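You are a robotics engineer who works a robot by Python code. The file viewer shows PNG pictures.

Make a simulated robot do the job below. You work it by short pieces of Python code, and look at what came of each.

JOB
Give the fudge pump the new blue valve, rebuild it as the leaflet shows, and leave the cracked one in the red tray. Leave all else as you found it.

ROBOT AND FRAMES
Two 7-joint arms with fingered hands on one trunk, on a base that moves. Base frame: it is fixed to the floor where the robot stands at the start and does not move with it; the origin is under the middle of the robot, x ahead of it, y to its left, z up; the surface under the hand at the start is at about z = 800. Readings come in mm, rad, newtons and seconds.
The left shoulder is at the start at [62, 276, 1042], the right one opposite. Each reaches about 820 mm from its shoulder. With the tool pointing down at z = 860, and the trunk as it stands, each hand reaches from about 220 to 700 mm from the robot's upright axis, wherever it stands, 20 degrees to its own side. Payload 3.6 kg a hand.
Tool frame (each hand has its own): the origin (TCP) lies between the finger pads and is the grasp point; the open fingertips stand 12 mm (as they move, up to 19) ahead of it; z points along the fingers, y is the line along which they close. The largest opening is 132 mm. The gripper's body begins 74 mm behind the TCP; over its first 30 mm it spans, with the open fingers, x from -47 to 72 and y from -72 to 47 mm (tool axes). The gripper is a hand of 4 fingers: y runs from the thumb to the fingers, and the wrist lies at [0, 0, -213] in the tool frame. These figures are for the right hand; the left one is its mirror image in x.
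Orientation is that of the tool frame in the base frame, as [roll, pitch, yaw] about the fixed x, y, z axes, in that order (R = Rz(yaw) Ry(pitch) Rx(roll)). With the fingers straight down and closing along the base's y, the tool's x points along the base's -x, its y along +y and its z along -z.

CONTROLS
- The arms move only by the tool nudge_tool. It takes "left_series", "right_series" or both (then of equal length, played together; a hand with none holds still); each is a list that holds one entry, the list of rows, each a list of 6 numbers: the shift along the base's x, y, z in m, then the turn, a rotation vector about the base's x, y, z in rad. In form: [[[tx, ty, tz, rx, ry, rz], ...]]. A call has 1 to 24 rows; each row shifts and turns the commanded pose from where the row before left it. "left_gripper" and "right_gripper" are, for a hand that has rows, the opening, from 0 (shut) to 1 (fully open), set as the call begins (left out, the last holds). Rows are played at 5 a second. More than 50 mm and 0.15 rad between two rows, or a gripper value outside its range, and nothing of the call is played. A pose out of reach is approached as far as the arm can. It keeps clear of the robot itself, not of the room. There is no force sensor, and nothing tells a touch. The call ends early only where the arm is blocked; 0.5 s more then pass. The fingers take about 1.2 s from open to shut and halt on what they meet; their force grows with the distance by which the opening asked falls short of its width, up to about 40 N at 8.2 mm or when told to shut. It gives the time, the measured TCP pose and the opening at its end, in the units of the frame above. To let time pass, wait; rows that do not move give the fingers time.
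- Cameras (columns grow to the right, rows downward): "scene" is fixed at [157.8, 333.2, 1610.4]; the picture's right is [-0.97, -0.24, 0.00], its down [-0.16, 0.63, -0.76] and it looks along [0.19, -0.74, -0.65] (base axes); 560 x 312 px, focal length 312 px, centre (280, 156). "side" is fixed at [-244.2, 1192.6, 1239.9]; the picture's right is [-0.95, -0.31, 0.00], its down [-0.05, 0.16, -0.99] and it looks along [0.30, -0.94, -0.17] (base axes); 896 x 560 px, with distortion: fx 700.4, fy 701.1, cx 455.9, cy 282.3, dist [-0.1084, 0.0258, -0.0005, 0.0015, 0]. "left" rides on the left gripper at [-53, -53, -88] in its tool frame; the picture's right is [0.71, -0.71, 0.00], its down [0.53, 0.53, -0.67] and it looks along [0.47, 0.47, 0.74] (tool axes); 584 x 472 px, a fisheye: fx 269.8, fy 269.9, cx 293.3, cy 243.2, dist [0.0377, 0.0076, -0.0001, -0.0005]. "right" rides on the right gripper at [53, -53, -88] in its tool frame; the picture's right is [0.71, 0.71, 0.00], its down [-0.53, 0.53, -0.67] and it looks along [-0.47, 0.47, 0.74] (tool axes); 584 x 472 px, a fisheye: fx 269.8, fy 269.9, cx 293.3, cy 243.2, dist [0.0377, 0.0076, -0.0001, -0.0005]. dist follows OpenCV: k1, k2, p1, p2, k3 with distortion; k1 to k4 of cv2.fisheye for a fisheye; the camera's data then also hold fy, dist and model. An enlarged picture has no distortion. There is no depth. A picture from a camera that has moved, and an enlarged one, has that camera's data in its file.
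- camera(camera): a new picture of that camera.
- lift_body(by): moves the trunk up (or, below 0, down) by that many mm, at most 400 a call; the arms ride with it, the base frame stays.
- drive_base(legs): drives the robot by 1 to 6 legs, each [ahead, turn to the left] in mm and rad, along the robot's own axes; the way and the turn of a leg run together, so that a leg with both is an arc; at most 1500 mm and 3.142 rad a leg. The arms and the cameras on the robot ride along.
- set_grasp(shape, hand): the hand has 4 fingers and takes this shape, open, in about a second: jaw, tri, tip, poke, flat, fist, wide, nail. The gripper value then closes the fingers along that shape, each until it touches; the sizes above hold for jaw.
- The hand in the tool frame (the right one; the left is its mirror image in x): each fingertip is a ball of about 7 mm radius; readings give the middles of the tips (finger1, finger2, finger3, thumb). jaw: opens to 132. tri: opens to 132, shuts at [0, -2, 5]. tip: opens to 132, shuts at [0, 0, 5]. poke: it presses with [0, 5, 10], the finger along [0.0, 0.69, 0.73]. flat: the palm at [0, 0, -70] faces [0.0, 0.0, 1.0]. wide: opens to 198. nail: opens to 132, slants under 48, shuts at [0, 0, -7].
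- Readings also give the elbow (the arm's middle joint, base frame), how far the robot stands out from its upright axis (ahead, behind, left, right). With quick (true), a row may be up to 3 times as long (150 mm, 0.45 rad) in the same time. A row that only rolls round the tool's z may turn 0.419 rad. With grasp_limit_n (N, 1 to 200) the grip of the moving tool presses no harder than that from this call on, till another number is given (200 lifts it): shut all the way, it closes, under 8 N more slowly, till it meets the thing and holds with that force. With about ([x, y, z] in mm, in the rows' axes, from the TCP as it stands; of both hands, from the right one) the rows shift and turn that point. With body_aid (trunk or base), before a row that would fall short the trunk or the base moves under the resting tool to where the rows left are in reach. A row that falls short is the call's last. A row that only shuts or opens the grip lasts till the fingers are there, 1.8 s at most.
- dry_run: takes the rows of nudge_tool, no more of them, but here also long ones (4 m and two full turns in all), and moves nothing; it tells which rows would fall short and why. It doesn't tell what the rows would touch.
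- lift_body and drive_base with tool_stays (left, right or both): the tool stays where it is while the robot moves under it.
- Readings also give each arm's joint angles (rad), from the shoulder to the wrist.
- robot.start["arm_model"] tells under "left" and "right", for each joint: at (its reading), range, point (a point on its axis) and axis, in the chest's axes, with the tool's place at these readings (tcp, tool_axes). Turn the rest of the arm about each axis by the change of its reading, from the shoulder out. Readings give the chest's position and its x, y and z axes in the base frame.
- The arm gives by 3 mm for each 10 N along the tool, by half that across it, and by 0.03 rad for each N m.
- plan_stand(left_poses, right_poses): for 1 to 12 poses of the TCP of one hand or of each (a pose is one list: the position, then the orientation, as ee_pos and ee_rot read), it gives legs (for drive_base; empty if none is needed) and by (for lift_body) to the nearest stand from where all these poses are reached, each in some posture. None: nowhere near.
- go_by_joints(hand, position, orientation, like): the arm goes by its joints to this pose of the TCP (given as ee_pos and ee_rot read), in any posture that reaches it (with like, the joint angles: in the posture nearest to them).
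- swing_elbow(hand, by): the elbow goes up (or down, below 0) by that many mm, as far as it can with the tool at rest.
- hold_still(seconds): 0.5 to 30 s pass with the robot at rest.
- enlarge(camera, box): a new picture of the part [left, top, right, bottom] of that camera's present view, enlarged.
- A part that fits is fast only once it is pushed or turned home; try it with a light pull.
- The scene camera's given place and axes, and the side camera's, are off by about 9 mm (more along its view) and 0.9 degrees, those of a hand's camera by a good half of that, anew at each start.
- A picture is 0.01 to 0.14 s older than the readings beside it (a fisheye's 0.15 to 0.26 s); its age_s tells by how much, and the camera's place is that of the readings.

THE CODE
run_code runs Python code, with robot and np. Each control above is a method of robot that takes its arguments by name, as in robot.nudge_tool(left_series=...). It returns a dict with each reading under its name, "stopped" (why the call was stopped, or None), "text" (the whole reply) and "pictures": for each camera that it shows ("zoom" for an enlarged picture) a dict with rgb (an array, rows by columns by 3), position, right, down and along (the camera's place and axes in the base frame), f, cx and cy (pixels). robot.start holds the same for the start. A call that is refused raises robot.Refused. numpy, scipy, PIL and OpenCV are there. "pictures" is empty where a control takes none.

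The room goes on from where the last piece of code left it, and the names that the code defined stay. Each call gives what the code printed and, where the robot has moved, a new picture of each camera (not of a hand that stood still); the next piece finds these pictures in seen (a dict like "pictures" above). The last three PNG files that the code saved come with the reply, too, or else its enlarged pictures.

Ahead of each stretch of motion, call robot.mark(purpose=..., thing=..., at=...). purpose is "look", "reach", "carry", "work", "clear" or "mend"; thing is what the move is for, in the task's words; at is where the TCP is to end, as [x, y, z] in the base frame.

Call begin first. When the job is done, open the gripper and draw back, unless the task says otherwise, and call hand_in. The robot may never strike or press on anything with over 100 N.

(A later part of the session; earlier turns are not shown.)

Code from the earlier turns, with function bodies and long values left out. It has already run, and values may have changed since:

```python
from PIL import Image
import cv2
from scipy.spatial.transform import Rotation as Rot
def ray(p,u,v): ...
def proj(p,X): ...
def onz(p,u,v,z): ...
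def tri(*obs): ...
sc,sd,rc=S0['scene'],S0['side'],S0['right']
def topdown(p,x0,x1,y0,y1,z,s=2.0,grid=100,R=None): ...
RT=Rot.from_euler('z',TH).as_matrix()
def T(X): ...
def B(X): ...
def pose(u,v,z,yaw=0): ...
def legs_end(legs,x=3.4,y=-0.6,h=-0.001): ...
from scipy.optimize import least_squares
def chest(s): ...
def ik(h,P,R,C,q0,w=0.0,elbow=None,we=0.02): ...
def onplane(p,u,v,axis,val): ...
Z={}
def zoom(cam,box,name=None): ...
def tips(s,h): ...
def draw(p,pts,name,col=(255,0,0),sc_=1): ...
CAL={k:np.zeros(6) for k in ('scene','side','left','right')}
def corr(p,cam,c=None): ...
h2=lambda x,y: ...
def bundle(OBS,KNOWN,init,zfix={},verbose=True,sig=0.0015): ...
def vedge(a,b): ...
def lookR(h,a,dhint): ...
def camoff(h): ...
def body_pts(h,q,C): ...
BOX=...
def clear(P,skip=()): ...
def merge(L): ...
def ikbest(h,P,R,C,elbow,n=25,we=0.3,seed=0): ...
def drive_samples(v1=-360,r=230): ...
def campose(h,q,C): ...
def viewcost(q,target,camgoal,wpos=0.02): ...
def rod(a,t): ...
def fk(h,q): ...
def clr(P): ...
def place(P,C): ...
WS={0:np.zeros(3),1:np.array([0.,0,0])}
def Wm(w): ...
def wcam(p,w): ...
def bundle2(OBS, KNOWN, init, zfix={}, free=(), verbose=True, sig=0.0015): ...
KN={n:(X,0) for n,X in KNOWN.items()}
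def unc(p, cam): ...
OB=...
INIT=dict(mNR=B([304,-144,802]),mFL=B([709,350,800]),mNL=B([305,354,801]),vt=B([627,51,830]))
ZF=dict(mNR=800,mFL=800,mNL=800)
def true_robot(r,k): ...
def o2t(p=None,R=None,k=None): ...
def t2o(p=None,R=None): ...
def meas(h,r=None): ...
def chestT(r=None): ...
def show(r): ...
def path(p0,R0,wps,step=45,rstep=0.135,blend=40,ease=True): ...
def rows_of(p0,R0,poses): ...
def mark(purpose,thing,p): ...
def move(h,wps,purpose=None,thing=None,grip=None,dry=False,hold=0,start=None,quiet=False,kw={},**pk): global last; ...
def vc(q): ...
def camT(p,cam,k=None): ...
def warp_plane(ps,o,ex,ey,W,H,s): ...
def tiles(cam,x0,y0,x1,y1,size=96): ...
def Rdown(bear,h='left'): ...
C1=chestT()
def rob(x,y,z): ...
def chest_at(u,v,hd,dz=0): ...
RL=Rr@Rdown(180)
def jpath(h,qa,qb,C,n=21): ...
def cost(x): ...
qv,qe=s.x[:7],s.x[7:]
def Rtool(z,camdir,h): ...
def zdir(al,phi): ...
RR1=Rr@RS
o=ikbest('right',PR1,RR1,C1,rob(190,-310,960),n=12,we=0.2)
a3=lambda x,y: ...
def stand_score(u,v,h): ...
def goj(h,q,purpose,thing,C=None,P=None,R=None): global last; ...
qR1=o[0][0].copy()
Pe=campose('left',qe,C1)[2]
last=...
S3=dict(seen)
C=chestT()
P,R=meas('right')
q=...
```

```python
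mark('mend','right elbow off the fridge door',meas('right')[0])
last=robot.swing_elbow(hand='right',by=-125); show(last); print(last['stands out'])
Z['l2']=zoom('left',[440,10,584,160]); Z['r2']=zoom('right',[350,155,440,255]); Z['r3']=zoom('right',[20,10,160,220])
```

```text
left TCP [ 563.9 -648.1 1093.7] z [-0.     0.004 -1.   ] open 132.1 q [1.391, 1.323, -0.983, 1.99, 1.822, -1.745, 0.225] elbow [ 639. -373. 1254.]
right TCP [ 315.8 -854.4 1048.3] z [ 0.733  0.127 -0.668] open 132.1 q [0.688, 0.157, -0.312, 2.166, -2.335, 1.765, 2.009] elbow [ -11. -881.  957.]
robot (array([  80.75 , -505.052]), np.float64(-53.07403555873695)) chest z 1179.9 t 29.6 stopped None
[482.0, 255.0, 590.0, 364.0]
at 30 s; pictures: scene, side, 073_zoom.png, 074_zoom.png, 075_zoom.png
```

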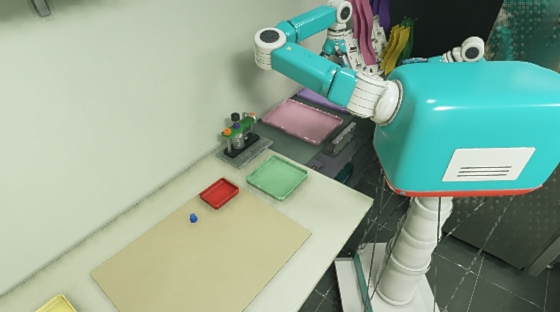

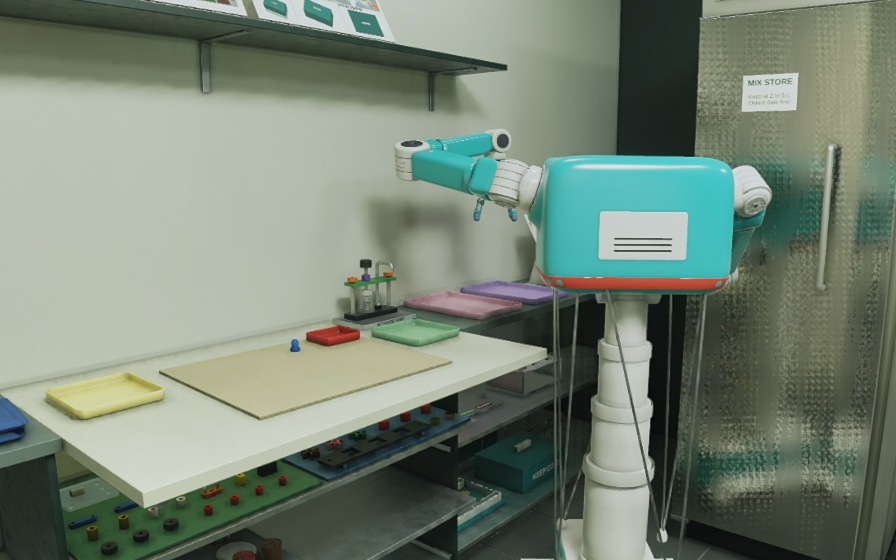

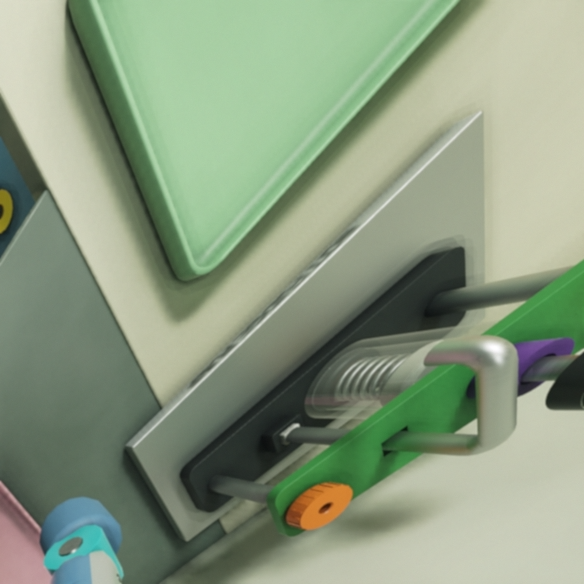

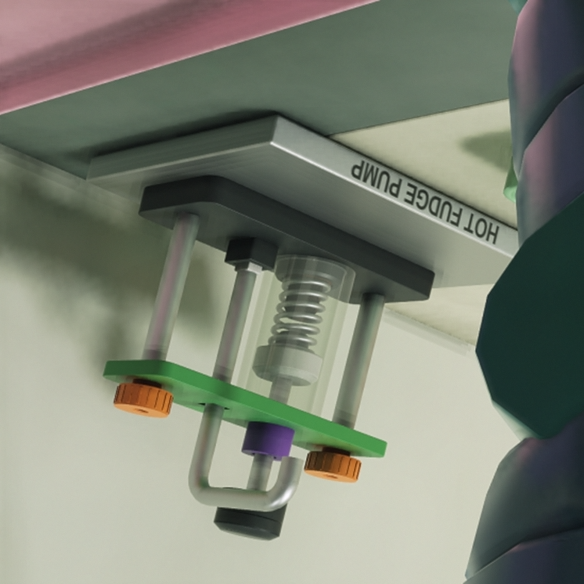

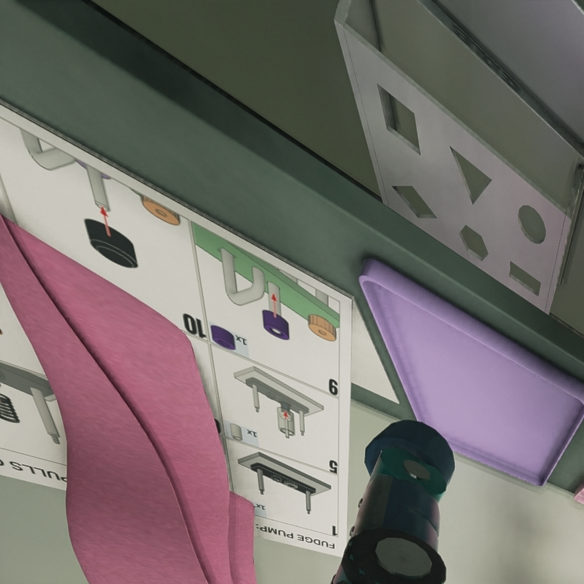

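```python
WS[2]=WS[1].copy()
OB+=[('left',Z['l2'],'bFL',(481,112),2,0.003),('left',Z['l2'],'bFR',(128,446),2,0.003),('left',Z['l2'],'nutR',(326,507),2,0.003),('left',Z['l2'],'bBR',(187,540),2,0.003),
 ('right',Z['r2'],'bFR',(272,144),2),('right',Z['r2'],'bBR',(86,181),2),('right',Z['r2'],'nutR',(142,410),2),('right',Z['r2'],'nutL',(331,476),2),('right',Z['r3'],'lBL',(353,298),2,0.003)]
INIT['bBR']=B([815,-415,812])
cal,ws,pts2=bundle2(OB,KN,INIT,ZF,free=(1,2))
CAL.update(cal); WS.update(ws); INIT.update(pts2); print(cal,ws)
for n,v in pts2.items(): print(n,T(v).round(1))
STAND=2; show(last)
Image.fromarray(topdown(wcam(corr(S3['left'],'left'),WS[2]),-200,900,-1400,0,0,1.6,R=RT)).save('tdl8.png')
l3=camT(S3['left'],'left')
print('fridge edge',vedge(ray(corr(sc,'scene'),503,0),ray(corr(sd,'side'),701,17)),vedge(ray(corr(sc,'scene'),425,195),ray(corr(sd,'side'),673,516)))
print(tri((l3,143,101),(camT(sd,'side'),673,516)))
```

```text
scene t4 [-1.8 -0.5]; scene t5 [ 0.3 -0.9]; scene t6 [1.1 0.1]; scene mNR [0.3 1.2]; scene t2 [ 0.1 -0.4]; scene t3 [-0.1  0.9]; scene vt [-0.  -0.4]; scene mFL [ 0.4 -0.1]; side t0 [ 0.  -0.6]; side t1 [-0.  -0.7]; side vt [-0.4  0. ]; side mFL [-0.7  0.7]; side mNL [0.4 0.5]; right vt [ 0.1 -0.1]; right mNR [-0.3 -0.1]; left mNL [-0.1 -0.1]; side s1t4 [-2.  -0.2]; side s1t5 [0.7 0.1]; side s1t6 [1.2 0.4]; side s1t7 [-0.8  0.3]; scene s1t0 [2.7 0. ]; scene s1t3 [-0.7  0.3]; left lBL [ 0.7 -0.8]; left lTL [-0.4  1.1]; left yB [ 0.4 -0.9]; side lTL [1.  1.2]; scene lTL [-0.4  2.4]; scene lBL [-0.7 -1.5]; side yB [-0.  -2.4]; scene yB [-1.4 -0.5]; side bFL [0.3 0. ]; scene bFL [-0.4 -0.2]; side bBL [-0.7 -0. ]; scene bBL [ 0.4 -0. ]; side bFR [1.  0.1]; scene bFR [ 0.6 -0.3]; side nutL [0.3 0.2]; scene nutL [-0.   0.6]; side nutR [0.3 0.2]; scene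 nutR [-1.2 -0.4]; side knob [ 0.3 -0. ]; scene knob [-0.2  0. ]; left bFL [-0.1 -0.1]; left bFR [0.8 0.4]; left nutR [-0.4 -0.1]; left bBR [-0.  -0.2]; right bFR [ 0.3 -0.6]; right bBR [-0.2  0. ]; right nutR [0.3 0.6]; right nutL [-0.3  0.3]; right lBL [-0.1  0.1]; 
{'scene': array([ 0.002, -0.014, -0.003,  0.231,  0.048,  8.385]), 'side': array([ 0.002,  0.009, -0.006, -0.521,  1.399,  8.477]), 'left': array([-0.001, -0.004,  0.012,  3.617, -4.006, -5.964]), 'right': array([-0.003,  0.   , -0.004, -2.968, -2.245,  2.858])} {0: array([0., 0., 0.]), 1: array([ 45.426, -29.603,  -0.069]), 2: array([-14.503, -16.766,   0.02 ])}
mNR [ 303.9 -142.9  803.8]
mFL [708.8 350.5 801.4]
mNL [308.8 350.7 801.4]
vt [626.3  52.4 832.8]
lBL [  621.9 -1046.4   805.7]
lTL [  772.1 -1043.8  1058.3]
yB [  597.5 -1285.5   811.8]
bFL [ 687.  -214.   811.3]
bBL [ 811.  -202.2  812.4]
bFR [ 691.6 -418.5  811. ]
nutL [ 765.1 -243.   929.1]
nutR [ 771.2 -382.2  928.7]
knob [ 766.4 -292.4  973.7]
bBR [ 823.5 -410.8  809.3]
left TCP [ 557.5 -608.8 1093.7] z [-0.001  0.004 -1.   ] open 132.1 q [1.391, 1.323, -0.983, 1.99, 1.822, -1.745, 0.225] elbow [ 608. -328. 1254.]
right TCP [ 328.6 -836.2 1048.3] z [ 0.719  0.191 -0.668] open 132.1 q [0.688, 0.157, -0.312, 2.166, -2.335, 1.765, 2.009] elbow [   6. -892.  957.]
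robot (array([  63.692, -508.94 ]), np.float64(-48.022080811376846)) chest z 1179.9 t 29.6 stopped None
fridge edge [  156.613 -1052.073  1310.798] [  137.825 -1027.735   342.103]
(array([  157.692, -1079.575,   100.944]), array([2.153, 2.153]))
at 30 s; pictures: tdl8.png
```

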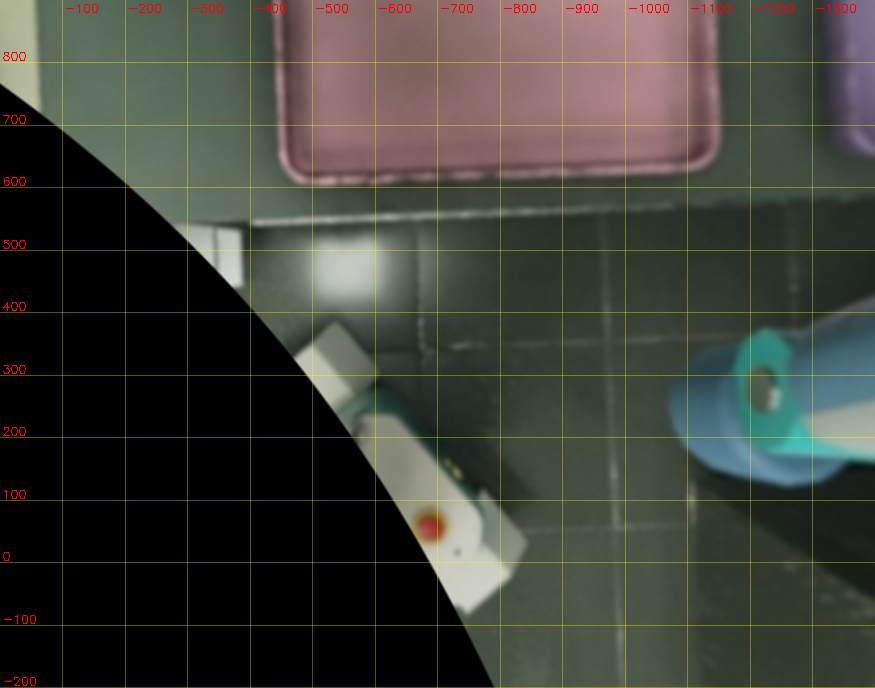

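```python
q=np.array(last['right_joint angles']); ql=np.array(last['left_joint angles'])
S_=[(64-23*t,-509-52*t,-49+49*t) for t in np.linspace(0,1,8)]+[(170,-560,0)]
print(np.min([clr(body_pts('right',q,chest_at(*s_))) for s_ in S_],0).round(),np.min([clr(body_pts('left',ql,chest_at(*s_))) for s_ in S_],0).round())
mark('reach','fudge pump',np.array([545,-260,1095.]))
last=robot.drive_base(legs=[[0,0.86],[95,0]]); show(last)
S4=dict(seen)
```

```text
[ 88. 160. 262. 100. 196. 194. 259. 222. 190. 223. 392.] [535. 709. 257. 262. 169. 349. 134. 104. 114. 356. 593.]
left TCP [ 560.1 -234.7 1095.4] z [-0.003  0.    -1.   ] open 132.1 q [1.391, 1.325, -0.983, 1.988, 1.824, -1.747, 0.222] elbow [ 380.  -14. 1251.]
right TCP [ 581.  -553.  1048.7] z [ 0.329  0.668 -0.668] open 132.1 q [0.689, 0.157, -0.318, 2.166, -2.339, 1.761, 2.012] elbow [ 413. -831.  953.]
robot (array([ 161.698, -542.728]), np.float64(0.7366275542562105)) chest z 1180.9 t 33.3 stopped None
at 33 s; pictures: scene, right, left, side
```

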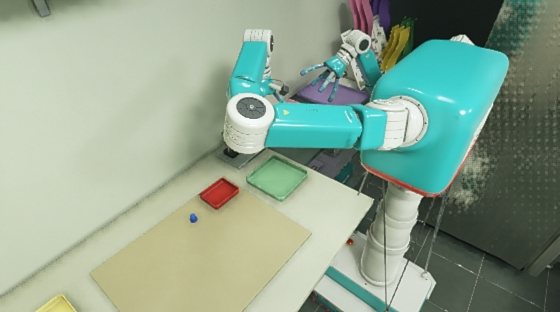

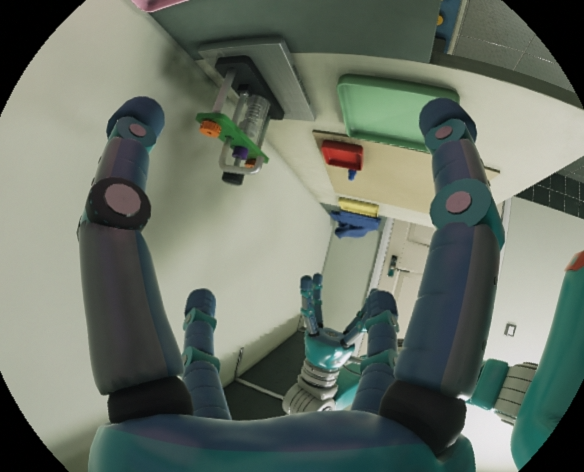

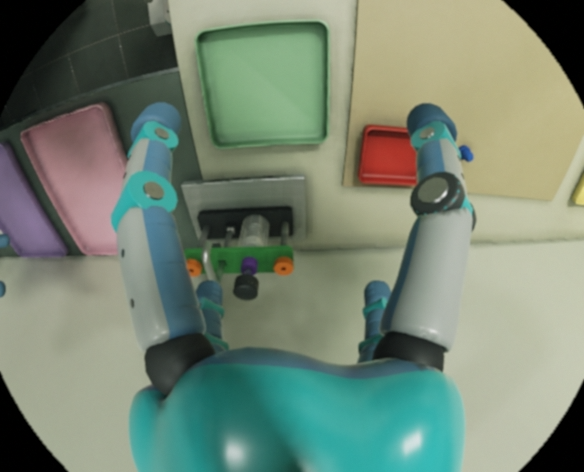

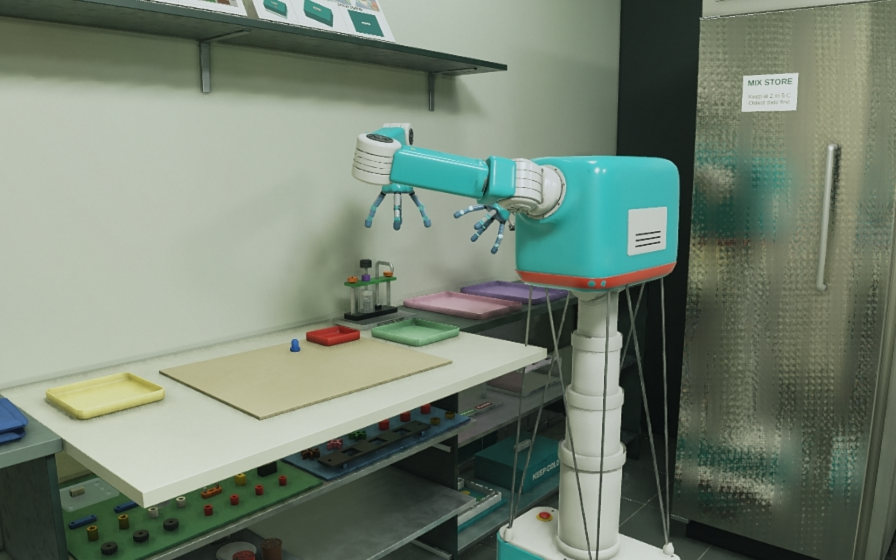

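```python
Z['l4']=zoom('left',[175,165,315,305]); Z['r4']=zoom('right',[180,30,330,195]); Z['l4b']=zoom('left',[120,0,220,100])
```

```text
at 33 s; pictures: 079_zoom.png, 080_zoom.png, 081_zoom.png
```

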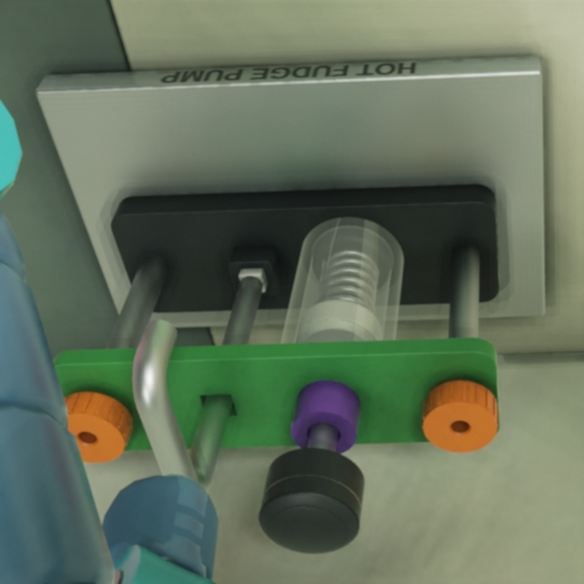

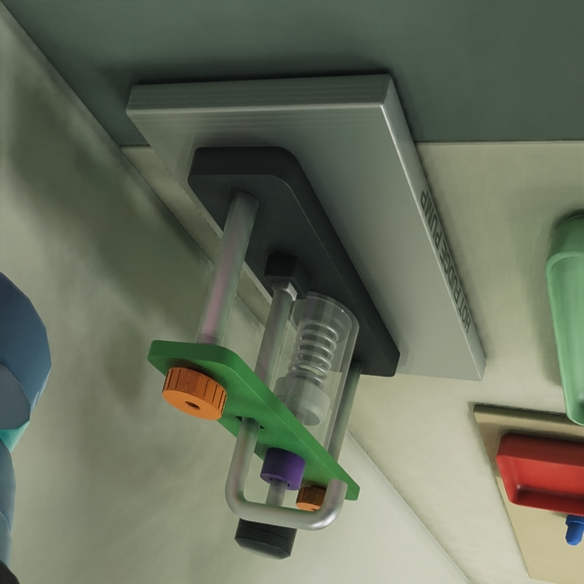

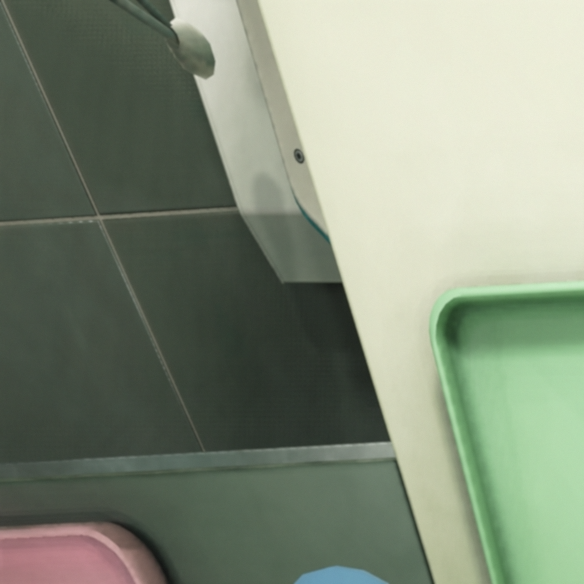

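```python
TP4=np.vstack([tips(last,'left'),tips(last,'right')]); Rw,tw=Wm(WS[2])
Z['s4']=zoom('side',[355,165,525,270]); draw(corr(Z['s4'],'side'),TP4@Rw.T+tw,'a.png')
Z['r4b']=zoom('right',[285,260,385,360]); draw(corr(Z['r4b'],'right'),TP4[:4],'b.png')
Z['c4']=zoom('scene',[290,200,400,312]); Image.fromarray(Z['c4']['rgb']).save('c.png')
```

```text
at 33 s; pictures: a.png, b.png, c.png
```

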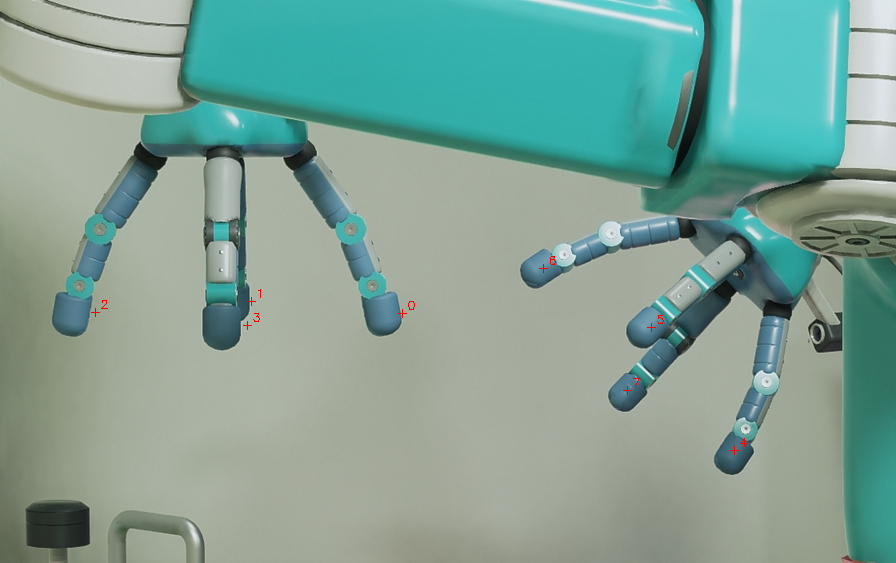

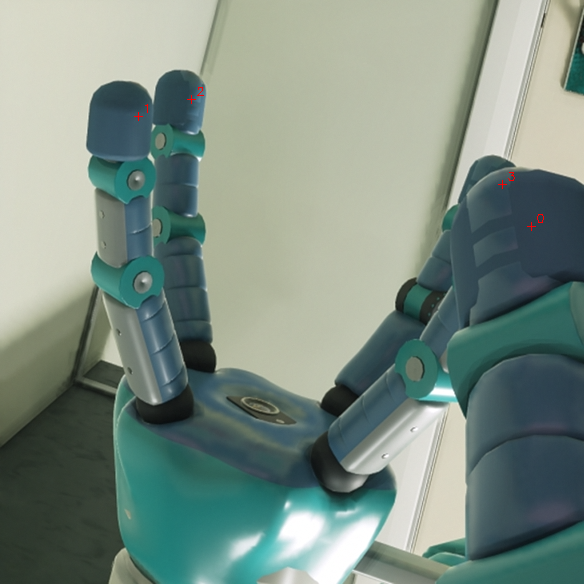

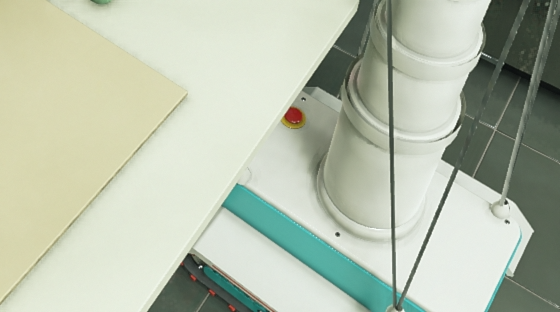

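```python
WS[3]=WS[2].copy()
KN.update({f's3t{i}':(TP4[i],3) for i in range(8)})
OB+=[('left',Z['l4'],'bFL',(541,72),3),('left',Z['l4'],'bFR',(37,91),3),('left',Z['l4'],'bBL',(545,316),3),('left',Z['l4'],'nutL',(460,426),3),('left',Z['l4'],'nutR',(88,437),3),
 ('right',Z['r4'],'bFR',(384,105),3),('right',Z['r4'],'bBR',(127,112),3),('right',Z['r4'],'bFL',(481,380),3),('right',Z['r4'],'nutR',(193,405),3),
 ('side',Z['s4'],'s3t2',(71,316),3),('side',Z['s4'],'s3t3',(222,329),3),('side',Z['s4'],'s3t0',(382,316),3),
 ('side',Z['s4'],'s3t6',(539,269),3),('side',Z['s4'],'s3t5',(646,328),3),('side',Z['s4'],'s3t7',(626,393),3),('side',Z['s4'],'s3t4',(733,455),3),
 ('right',Z['r4b'],'s3t1',(121,113),3,0.003),('right',Z['r4b'],'s3t2',(181,94),3,0.003),('left',S4['left'],'vt',(470,157),3,0.006)]
cal,ws,pts2=bundle2(OB,KN,INIT,ZF,free=(1,2,3))
CAL.update(cal); WS.update(ws); INIT.update(pts2); print(cal,ws)
for n,v in pts2.items(): print(n,T(v).round(1))
STAND=3; show(last)
(ru,rv),rh=true_robot(last,3)
for du in (0,15,30): stand_score(ru+du,rv,rh)
l4=camT(Z['l4b'],'left'); print('track front',[onz(l4,282,282,z).round() for z in (40,60,100)])
Image.fromarray(topdown(wcam(corr(S4['left'],'left'),WS[3]),300,900,-600,200,800,0.8,grid=50,R=RT)).save('a.png')
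```

```text
scene t4 [ 3.9 -7.3]; scene t5 [ 4.3 -8.8]; scene t6 [  5.9 -10.5]; scene mNR [ 3.6 -0.1]; scene t2 [-2.8 -5.2]; scene t3 [-1.2 -7.2]; scene vt [-10.7 -12.9]; scene mFL [-1.4 -0.6]; side t0 [ 3.  -1.7]; side t1 [ 2.1 -1.6]; side vt [-3.1  6.4]; side mFL [2.4 3.2]; side mNL [-11.6   1.7]; right vt [-11.2 -12.2]; right mNR [-0.9  0.7]; left mNL [3.8 0.3]; side s1t4 [-4.4 -0.6]; side s1t5 [-0.8 -0.3]; side s1t6 [2.7 0.1]; side s1t7 [0.1 0.1]; scene s1t0 [6.7 3.7]; scene s1t3 [1.6 8. ]; left lBL [ 2.5 -4. ]; left lTL [ 1.2 -2.5]; left yB [ 2.5 -4.3]; side lTL [0.1 0.8]; scene lTL [-0.3 -8. ]; scene lBL [-3.4 -8.7]; side yB [-2.1 -3. ]; scene yB [-4.3 -9.3]; side bFL [7.3 1.2]; scene bFL [ 8.2 24.9]; side bBL [ 4.  -7.8]; scene bBL [ 2.8 15.2]; side bFR [-0.6  0.9]; scene bFR [-4.5  7.9]; side nutL [ 2.1 -3.8]; scene nutL [-0.4 13.7]; side nutR [-3.7  0.5]; scene nutR [-9.9  8.8]; side knob [ 2. -0.]; scene knob [-1.1  0.1]; left bFL [-6.   5.3]; left bFR [20.2  2.9]; left nutR [-7.4 -3.9]; left bBR [-3.3 -9.9]; right bFR [-2.7  0.2]; right bBR [4.9 8.3]; right nutR [ 6.3 -6.1]; right nutL [ 8.  -2.9]; right lBL [ 0.4 -0.3]; left bFL [4.2 1.8]; left bFR [-6.5  1.9]; left bBL [-2.1  4.9]; left nutL [-4.7  7.2]; left nutR [-3.8 -1.7]; right bFR [ 5.5 -5.3]; right bBR [-4.  -1.5]; right bFL [-0.7 20.2]; right nutR [-4.8  9.2]; side s3t2 [4.2 0.7]; side s3t3 [10.4  0.6]; side s3t0 [7.1 0.3]; side s3t6 [-6.2  0.1]; side s3t5 [-1.9  0.3]; side s3t7 [-8.1  0.6]; side s3t4 [-4.3  0.3]; right s3t1 [ 9.6 -7.5]; right s3t2 [-0.7 -8. ]; left vt [ 69.9 -78.3]; 
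{'scene': array([ -0.032,  -0.022,  -0.034,  -2.67 , -18.755,  24.987]), 'side': array([ 0.004, -0.012, -0.009, 13.769,  5.062, 40.444]), 'left': array([  0.012,   0.113,  -0.022, -53.874,   1.665, -46.52 ]), 'right': array([ -0.024,   0.107,   0.077, -46.717,  -6.167,   0.13 ])} {0: array([0., 0., 0.]), 1: array([107.821,   9.333,  -0.093]), 2: array([-54.113, -17.459,   0.089]), 3: array([-91.441,   2.644,   0.164])}
mNR [ 298.9 -139.   802.6]
mFL [681.  363.  803.3]
mNL [318.  371.4 804.4]
vt [652.5  58.5 812.6]
lBL [ 635.4 -987.6  812.5]
lTL [ 779.6 -981.1 1059.3]
yB [  620.4 -1218.2   820.7]
bFL [ 596.3 -137.1  835.4]
bBL [ 703.3 -112.2  863.5]
bFR [ 653.8 -341.   826.1]
nutL [ 687.9 -161.   955.7]
nutR [ 727.  -295.2  939.9]
knob [ 736.9 -245.1  978.4]
bBR [ 759.3 -328.5  837.6]
left TCP [ 506.8 -164.9 1095.4] z [-0.003 -0.    -1.   ] open 132.1 q [1.391, 1.325, -0.983, 1.988, 1.824, -1.747, 0.222] elbow [ 297.   27. 1251.]
right TCP [ 573.3 -476.9 1048.7] z [ 0.229  0.708 -0.668] open 132.1 q [0.689, 0.157, -0.318, 2.166, -2.339, 1.761, 2.012] elbow [ 447. -776.  953.]
robot (array([ 156.875, -527.097]), np.float64(9.009447601099792)) chest z 1180.9 t 33.3 stopped None
(np.float64(156.87487386017244), np.float64(-527.0969998978823), np.float64(9.009447601099792)) [613. 627. 631. 616. 582.] [536. 515.] FL [ 368. -261.] FR [ 440. -715.]
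(np.float64(171.87487386017244), np.float64(-527.0969998978823), np.float64(9.009447601099792)) [598. 613. 616. 601. 570.] [525. 504.] FL [ 383. -261.] FR [ 455. -715.]
(np.float64(186.87487386017244), np.float64(-527.0969998978823), np.float64(9.009447601099792)) [583. 598. 602. 586. 558.] [513. 493.] FL [ 398. -261.] FR [ 470. -715.]
track front [array([ 440., -700.,   40.]), array([ 439., -692.,   60.]), array([ 438., -676.,  100.])]
at 33 s; pictures: a.png
```

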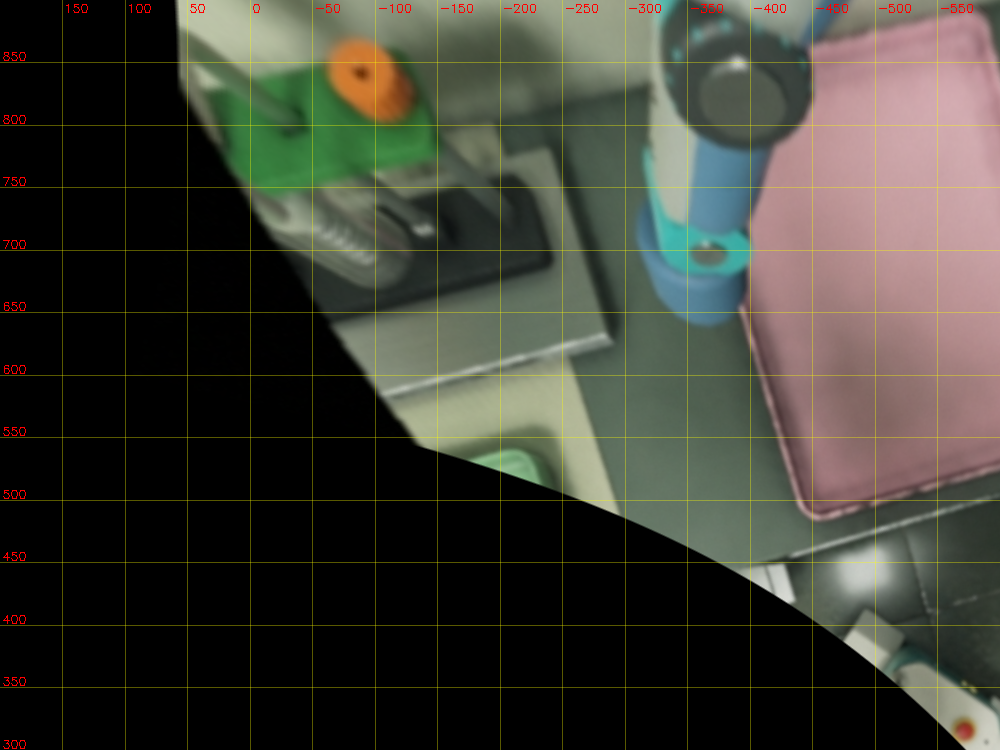

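```python
S4={c:robot.camera(camera=c)['pictures'][c] for c in ('left','right')}
OB[-1]=('left',S4['left'],'vt',(470,157),3,0.006)
for k in CAL: CAL[k]=np.zeros(6)
WS[1]=np.array([45.4,-29.6,-0.069]); WS[2]=np.array([-14.5,-16.8,0.02]); WS[3]=WS[2].copy()
cal,ws,pts2=bundle2(OB,KN,INIT,ZF,free=(1,2,3))
CAL.update(cal); WS.update(ws); INIT.update(pts2); print(cal,ws)
for n,v in pts2.items(): print(n,T(v).round(1))
STAND=3; show(last)
(ru,rv),rh=true_robot(last,3)
for du in (0,15,30): stand_score(ru+du,rv,rh)
l4=camT(Z['l4b'],'left'); print('track front',[onz(l4,282,282,z).round() for z in (40,60,100)])
Image.fromarray(topdown(wcam(corr(S4['left'],'left'),WS[3]),300,900,-600,200,800,0.8,grid=50,R=RT)).save('a.png')
```

```text
scene t4 [-2.  -1.3]; scene t5 [ 0.1 -1.4]; scene t6 [ 0.9 -0.1]; scene mNR [0.7 1.5]; scene t2 [ 0.2 -1.1]; scene t3 [-0.1  0.6]; scene vt [1.  1.2]; scene mFL [ 0.6 -0.2]; side t0 [-0.1 -0.4]; side t1 [-0.2 -0.6]; side vt [0.  0.2]; side mFL [-1.   0.8]; side mNL [-0.4  0.8]; right vt [-0.7  0.1]; right mNR [-0.4 -0.1]; left mNL [ 0.2 -0.1]; side s1t4 [-2.6 -0.2]; side s1t5 [0.4 0.2]; side s1t6 [1.4 0.5]; side s1t7 [-0.8  0.3]; scene s1t0 [3.5 0.7]; scene s1t3 [0.1 1.2]; left lBL [ 1.3 -1.9]; left lTL [-0.3  0.6]; left yB [ 0.7 -1.4]; side lTL [1.  0.4]; scene lTL [-0.5  1.6]; scene lBL [-1.1 -1.3]; side yB [-0.3 -2.8]; scene yB [-1.8 -1.4]; side bFL [0.  0.1]; scene bFL [-0.7  0.7]; side bBL [-0.5  0.7]; scene bBL [ 0.5 -0.7]; side bFR [0.2 0. ]; scene bFR [-0.7 -0.1]; side nutL [0.6 0. ]; scene nutL [0.2 0.6]; side nutR [0.  0.2]; scene nutR [-2.1 -0.2]; side knob [ 0.5 -0. ]; scene knob [-0.3  0. ]; left bFL [-0.2 -0.2]; left bFR [ 3.1 -0.7]; left nutR [-2.  -0.5]; left bBR [-0.3 -0.2]; right bFR [ 0.2 -0.3]; right bBR [-0.4 -0.5]; right nutR [-0.1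  0.6]; right nutL [-0.5  0.3]; right lBL [-0.5  0.6]; left bFL [-0.4  0.2]; left bFR [-1.5  0.3]; left bBL [ 0.2 -0. ]; left nutL [0.2 0. ]; left nutR [0.4 1.8]; right bFR [ 0.2 -1. ]; right bBR [-0.   0.3]; right bFL [0.  0.3]; right nutR [1.2 0.4]; side s3t2 [ 1.6 -0.4]; side s3t3 [ 1.3 -0.4]; side s3t0 [ 1.  -0.2]; side s3t6 [0.  0.4]; side s3t5 [-0.4  0.3]; side s3t7 [-0.1  0.1]; side s3t4 [-0.6 -0.4]; right s3t1 [ 0.8 -0.3]; right s3t2 [-0.1  0.2]; left vt [ 1.7 -0.2]; 
{'scene': array([ 0.004, -0.017,  0.002,  2.969,  3.447,  8.231]), 'side': array([ 0.005,  0.008, -0.004,  0.198,  5.145,  8.71 ]), 'left': array([ 0.001, -0.001,  0.002,  1.744, -0.577, -8.66 ]), 'right': array([-0.005, -0.001, -0.005,  1.157, -1.737,  4.314])} {0: array([0., 0., 0.]), 1: array([ 54.287, -19.691,  -0.079]), 2: array([ -9.275, -13.529,   0.016]), 3: array([ 0.251, -7.708,  0.001])}
mNR [ 302.4 -140.6  805.2]
mFL [710.9 350.2 801.8]
mNL [306.4 353.8 802.4]
vt [622.6  53.6 834.3]
lBL [  617.9 -1037.8   809.3]
lTL [  764.  -1033.6  1064.5]
yB [  594.5 -1277.4   816.8]
bFL [ 684.7 -211.1  813.4]
bBL [ 815.5 -206.2  811. ]
bFR [ 691.2 -414.5  813.7]
nutL [ 763.  -242.5  931.5]
nutR [ 769.7 -379.7  930.9]
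knob [ 764.7 -291.9  975.7]
bBR [ 822.  -408.   811.8]
left TCP [ 565.8 -230.8 1095.4] z [-0.003  0.    -1.   ] open 132.1 q [1.391, 1.325, -0.983, 1.988, 1.824, -1.747, 0.222] elbow [ 390.   -7. 1251.]
right TCP [ 580.8 -549.4 1048.7] z [ 0.341  0.661 -0.668] open 132.1 q [0.689, 0.157, -0.318, 2.166, -2.339, 1.761, 2.012] elbow [ 408. -824.  953.]
robot (array([ 161.697, -531.433]), np.float64(-0.3282213810163226)) chest z 1180.9 t 33.3 stopped None
(np.float64(161.69707858916942), np.float64(-531.4334149919188), np.float64(-0.3282213810163226)) [563. 577. 582. 565. 547.] [577. 555.] FL [ 413. -303.] FR [ 410. -763.]
(np.float64(176.69707858916942), np.float64(-531.4334149919188), np.float64(-0.3282213810163226)) [549. 563. 568. 551. 536.] [565. 543.] FL [ 428. -303.] FR [ 425. -763.]
(np.float64(191.69707858916942), np.float64(-531.4334149919188), np.float64(-0.3282213810163226)) [534. 548. 553. 536. 525.] [553. 532.] FL [ 443. -303.] FR [ 440. -763.]
track front [array([ 401., -768.,   40.]), array([ 402., -759.,   60.]), array([ 405., -740.,  100.])]
at 33 s; pictures: a.png
```

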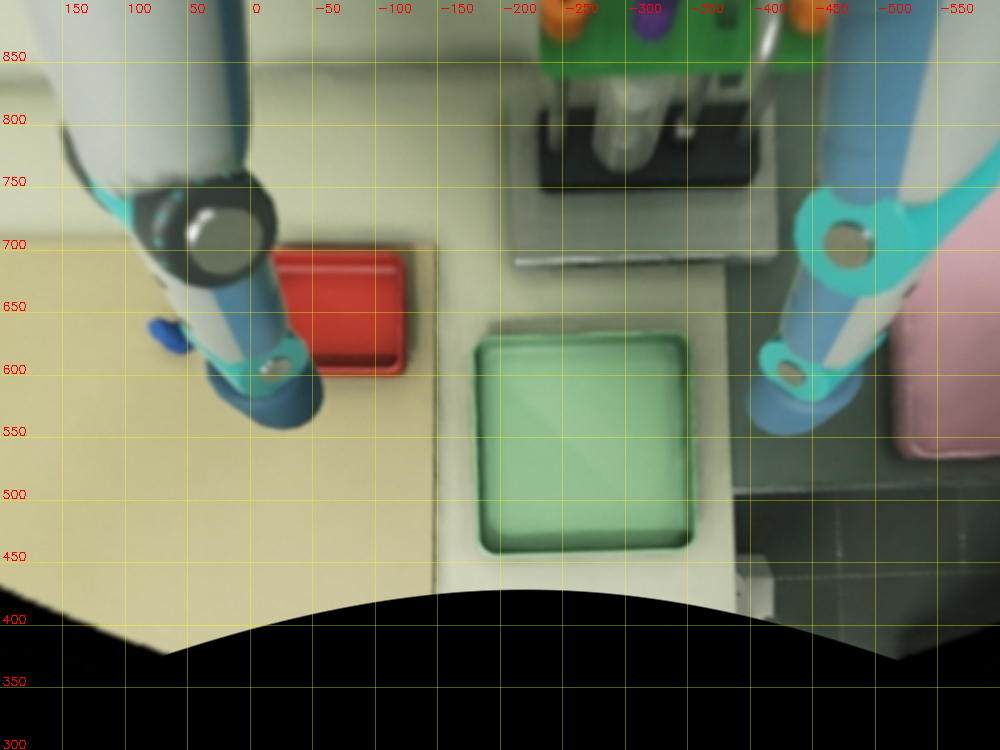

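```python
def atdepth(p,u,v,X):
    """point of the pixel's ray on the upright plane through X that faces the camera"""
    o,d=ray(p,u,v); n=np.array(X,float)-o; n[2]=0; n/=np.linalg.norm(n); return o+d*((np.array(X)-o)@n)/(d@n)
Z['ps']=zoom('side',[336,254,408,326]); ps=camT(Z['ps'],'side')
im=cv2.resize(ps['rgb'],None,fx=2,fy=2,interpolation=cv2.INTER_CUBIC); Image.fromarray(im).save('a.png')
def ortho(ps_,X,half=100,z0=795,z1=1000,s=0.16,name='o.png',grid=10,bear=None):
    X=np.array(X,float); n=X-ps_[0]['position']; n[2]=0; n/=np.linalg.norm(n)
    if bear is not None: n=np.array([np.cos(np.radians(bear)),np.sin(np.radians(bear)),0])
    ex=np.array([n[1],-n[0],0]); o=X-ex*half; o[2]=z1
    im=warp_plane(ps_,o,ex,np.array([0,0,-1.]),2*half,z1-z0,s)
    if grid:
        for z in np.arange(np.ceil(z0/grid)*grid,z1,grid):
            r=int(round((z1-z)/s)); cv2.line(im,(0,r),(14,r),(255,0,0),1); cv2.putText(im,str(int(z)),(16,r+4),0,0.4,(255,0,0),1)
            for x in np.arange(-np.floor(half/grid)*grid,half,grid): c=int(round((x+half)/s)); cv2.drawMarker(im,(c,r),(255,0,0) if abs(x)>1e-6 else (0,0,255),cv2.MARKER_CROSS,4 if abs(x)>1e-6 else 9,1)
    if name: Image.fromarray(im).save(name)
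    return im,ex
ortho([ps],[764.7,-291.9,0],name='b.png');
RTl=tiles('right',190,40,300,195,size=80)
ortho(RTl,[764.7,-291.9,0],name='c.png',half=80);
```

```text
at 33 s; pictures: a.png, b.png, c.png
```

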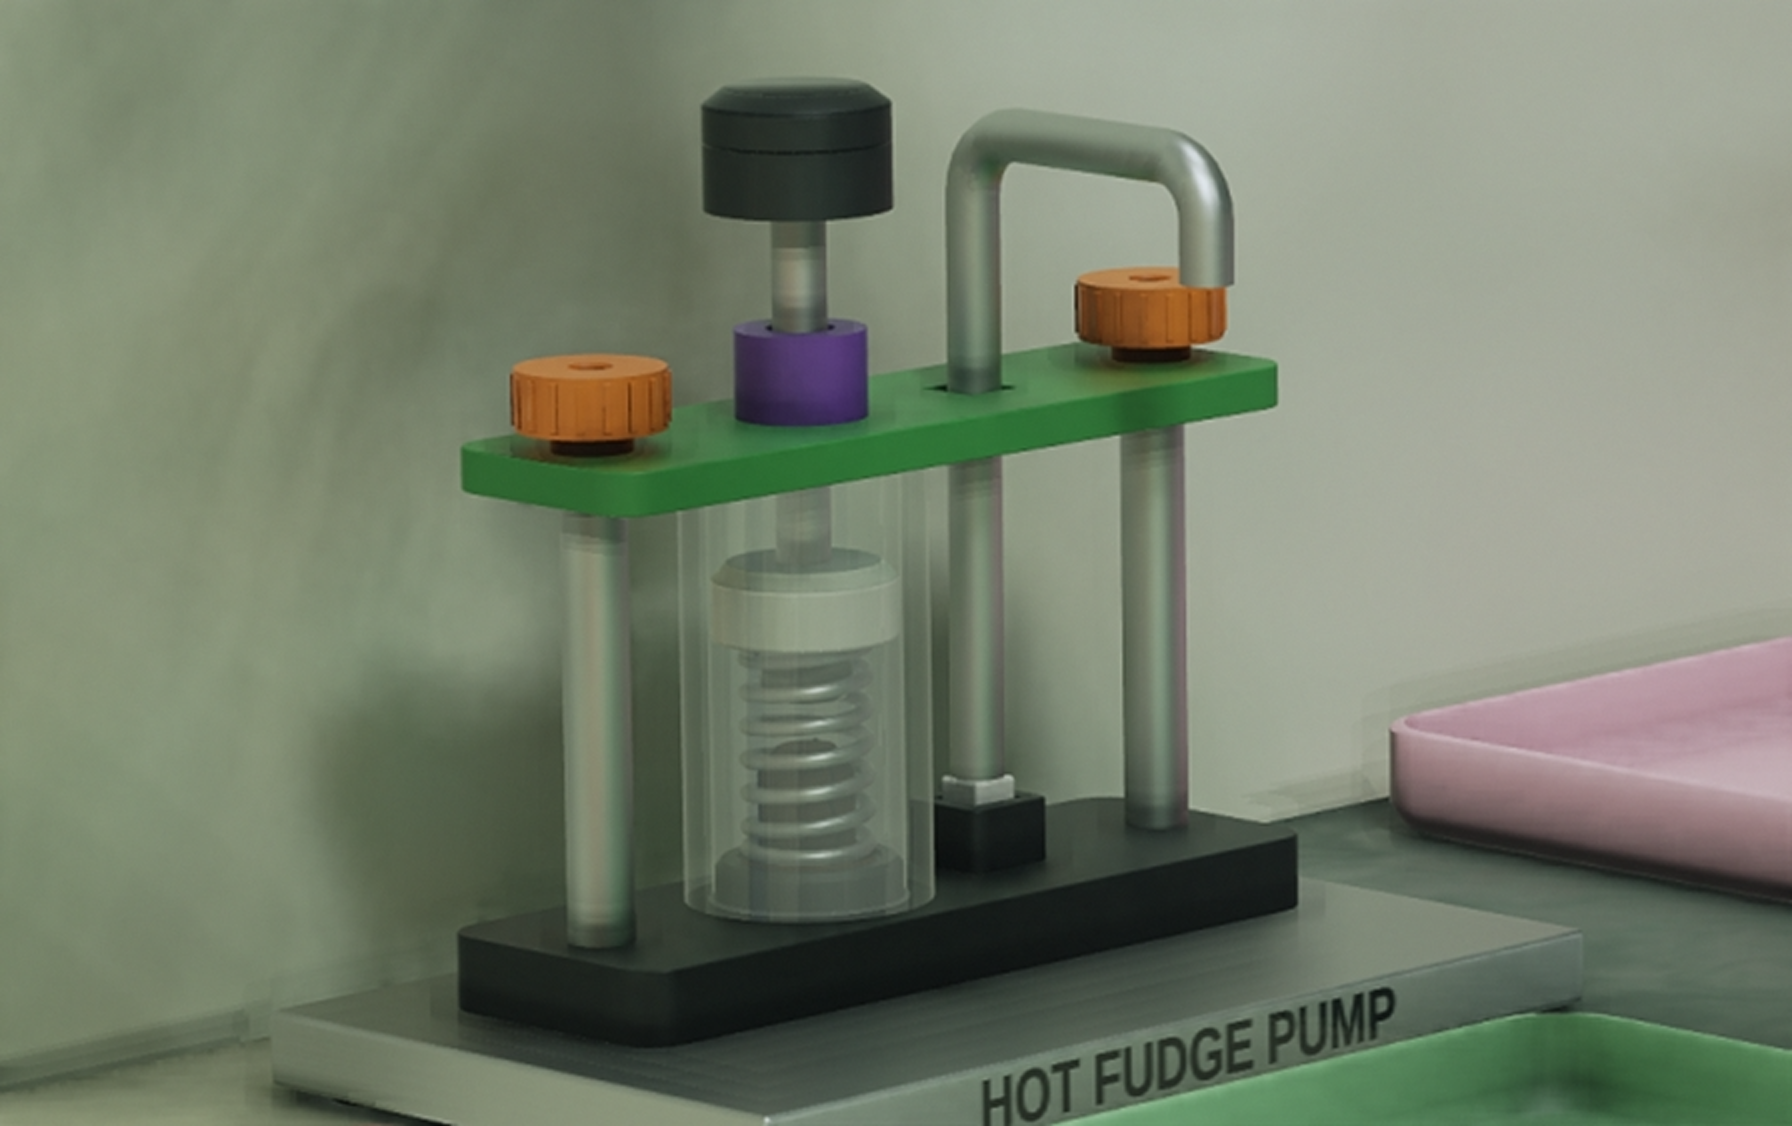

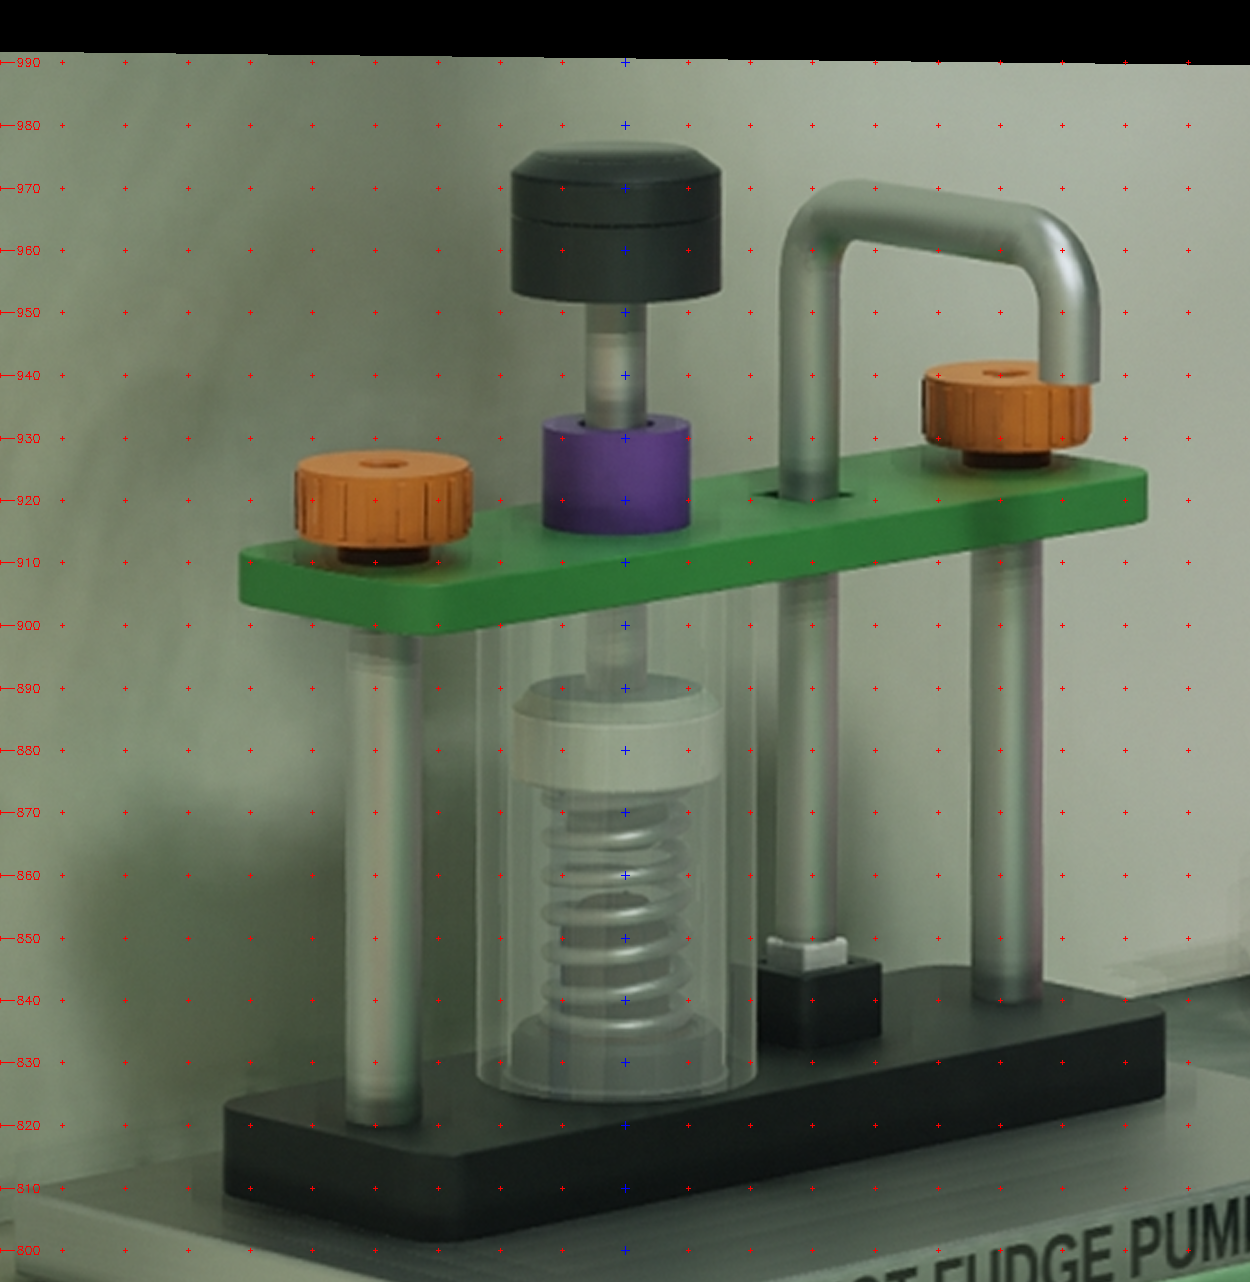

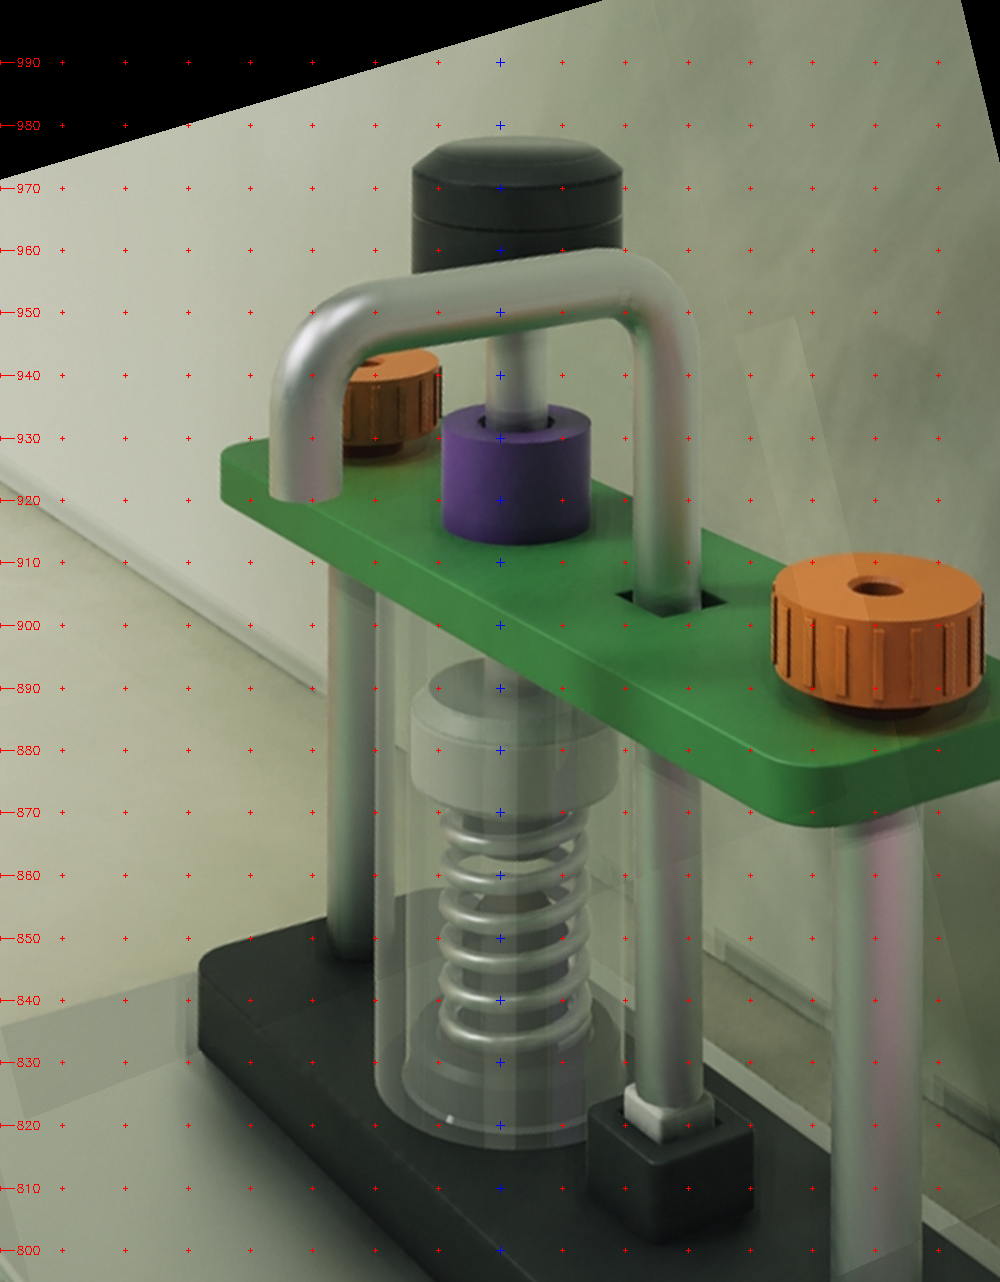

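```python
ROD=np.array([767.0,-292.5]); RD=Rdown(182)
mark('reach','knob of the fudge pump',np.r_[ROD,1012])
last=robot.lift_body(by=-42); show(last)
move('left',[(np.r_[ROD[0]-40,ROD[1]+10,1040],RD),(np.r_[ROD,1012],RD)],'reach','knob of the fudge pump',grip=46/132,blend=60); show(last); print(last['left_fingertips'])
```

```text
left TCP [ 566.3 -229.4 1053.6] z [-0.003  0.001 -1.   ] open 132.1 q [1.236, 1.255, -0.742, 1.993, 1.765, -1.881, 0.257] elbow [ 404.   -4. 1172.]
right TCP [ 580.7 -549.8 1005.5] z [ 0.335  0.664 -0.668] open 132.1 q [0.749, 0.29, -0.4, 2.175, -2.253, 1.655, 2.117] elbow [ 424. -862.  930.]
robot (array([ 161.697, -531.433]), np.float64(-0.44281294004248734)) chest z 1138.9 t 34.4 stopped None
left at [ 766.2 -291.7 1013.3] err [-0.8  0.8  1.3] rot err [-0.    -0.003 -0.003] open 44.2 q [1.548, 0.7, -1.11, 0.948, 1.527, -1.737, -0.187] t 36.3
left TCP [ 766.2 -291.7 1013.3] z [ 0.003 -0.    -1.   ] open 44.2 q [1.548, 0.7, -1.11, 0.948, 1.527, -1.737, -0.187] elbow [ 508. -168. 1180.]
right TCP [ 580.7 -550.9 1006.2] z [ 0.339  0.66  -0.67 ] open 132.1 q [0.756, 0.304, -0.405, 2.18, -2.25, 1.649, 2.135] elbow [ 424. -866.  933.]
robot (array([ 161.697, -531.433]), np.float64(-0.3282213810163226)) chest z 1138.7 t 36.3 stopped None
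[[-17.7, -0.1, 0.9], [0.4, 18.9, 1.3], [18.6, 0.0, 0.4], [-0.2, -28.1, 2.8]]
at 36 s; pictures: scene, right, left, side
```

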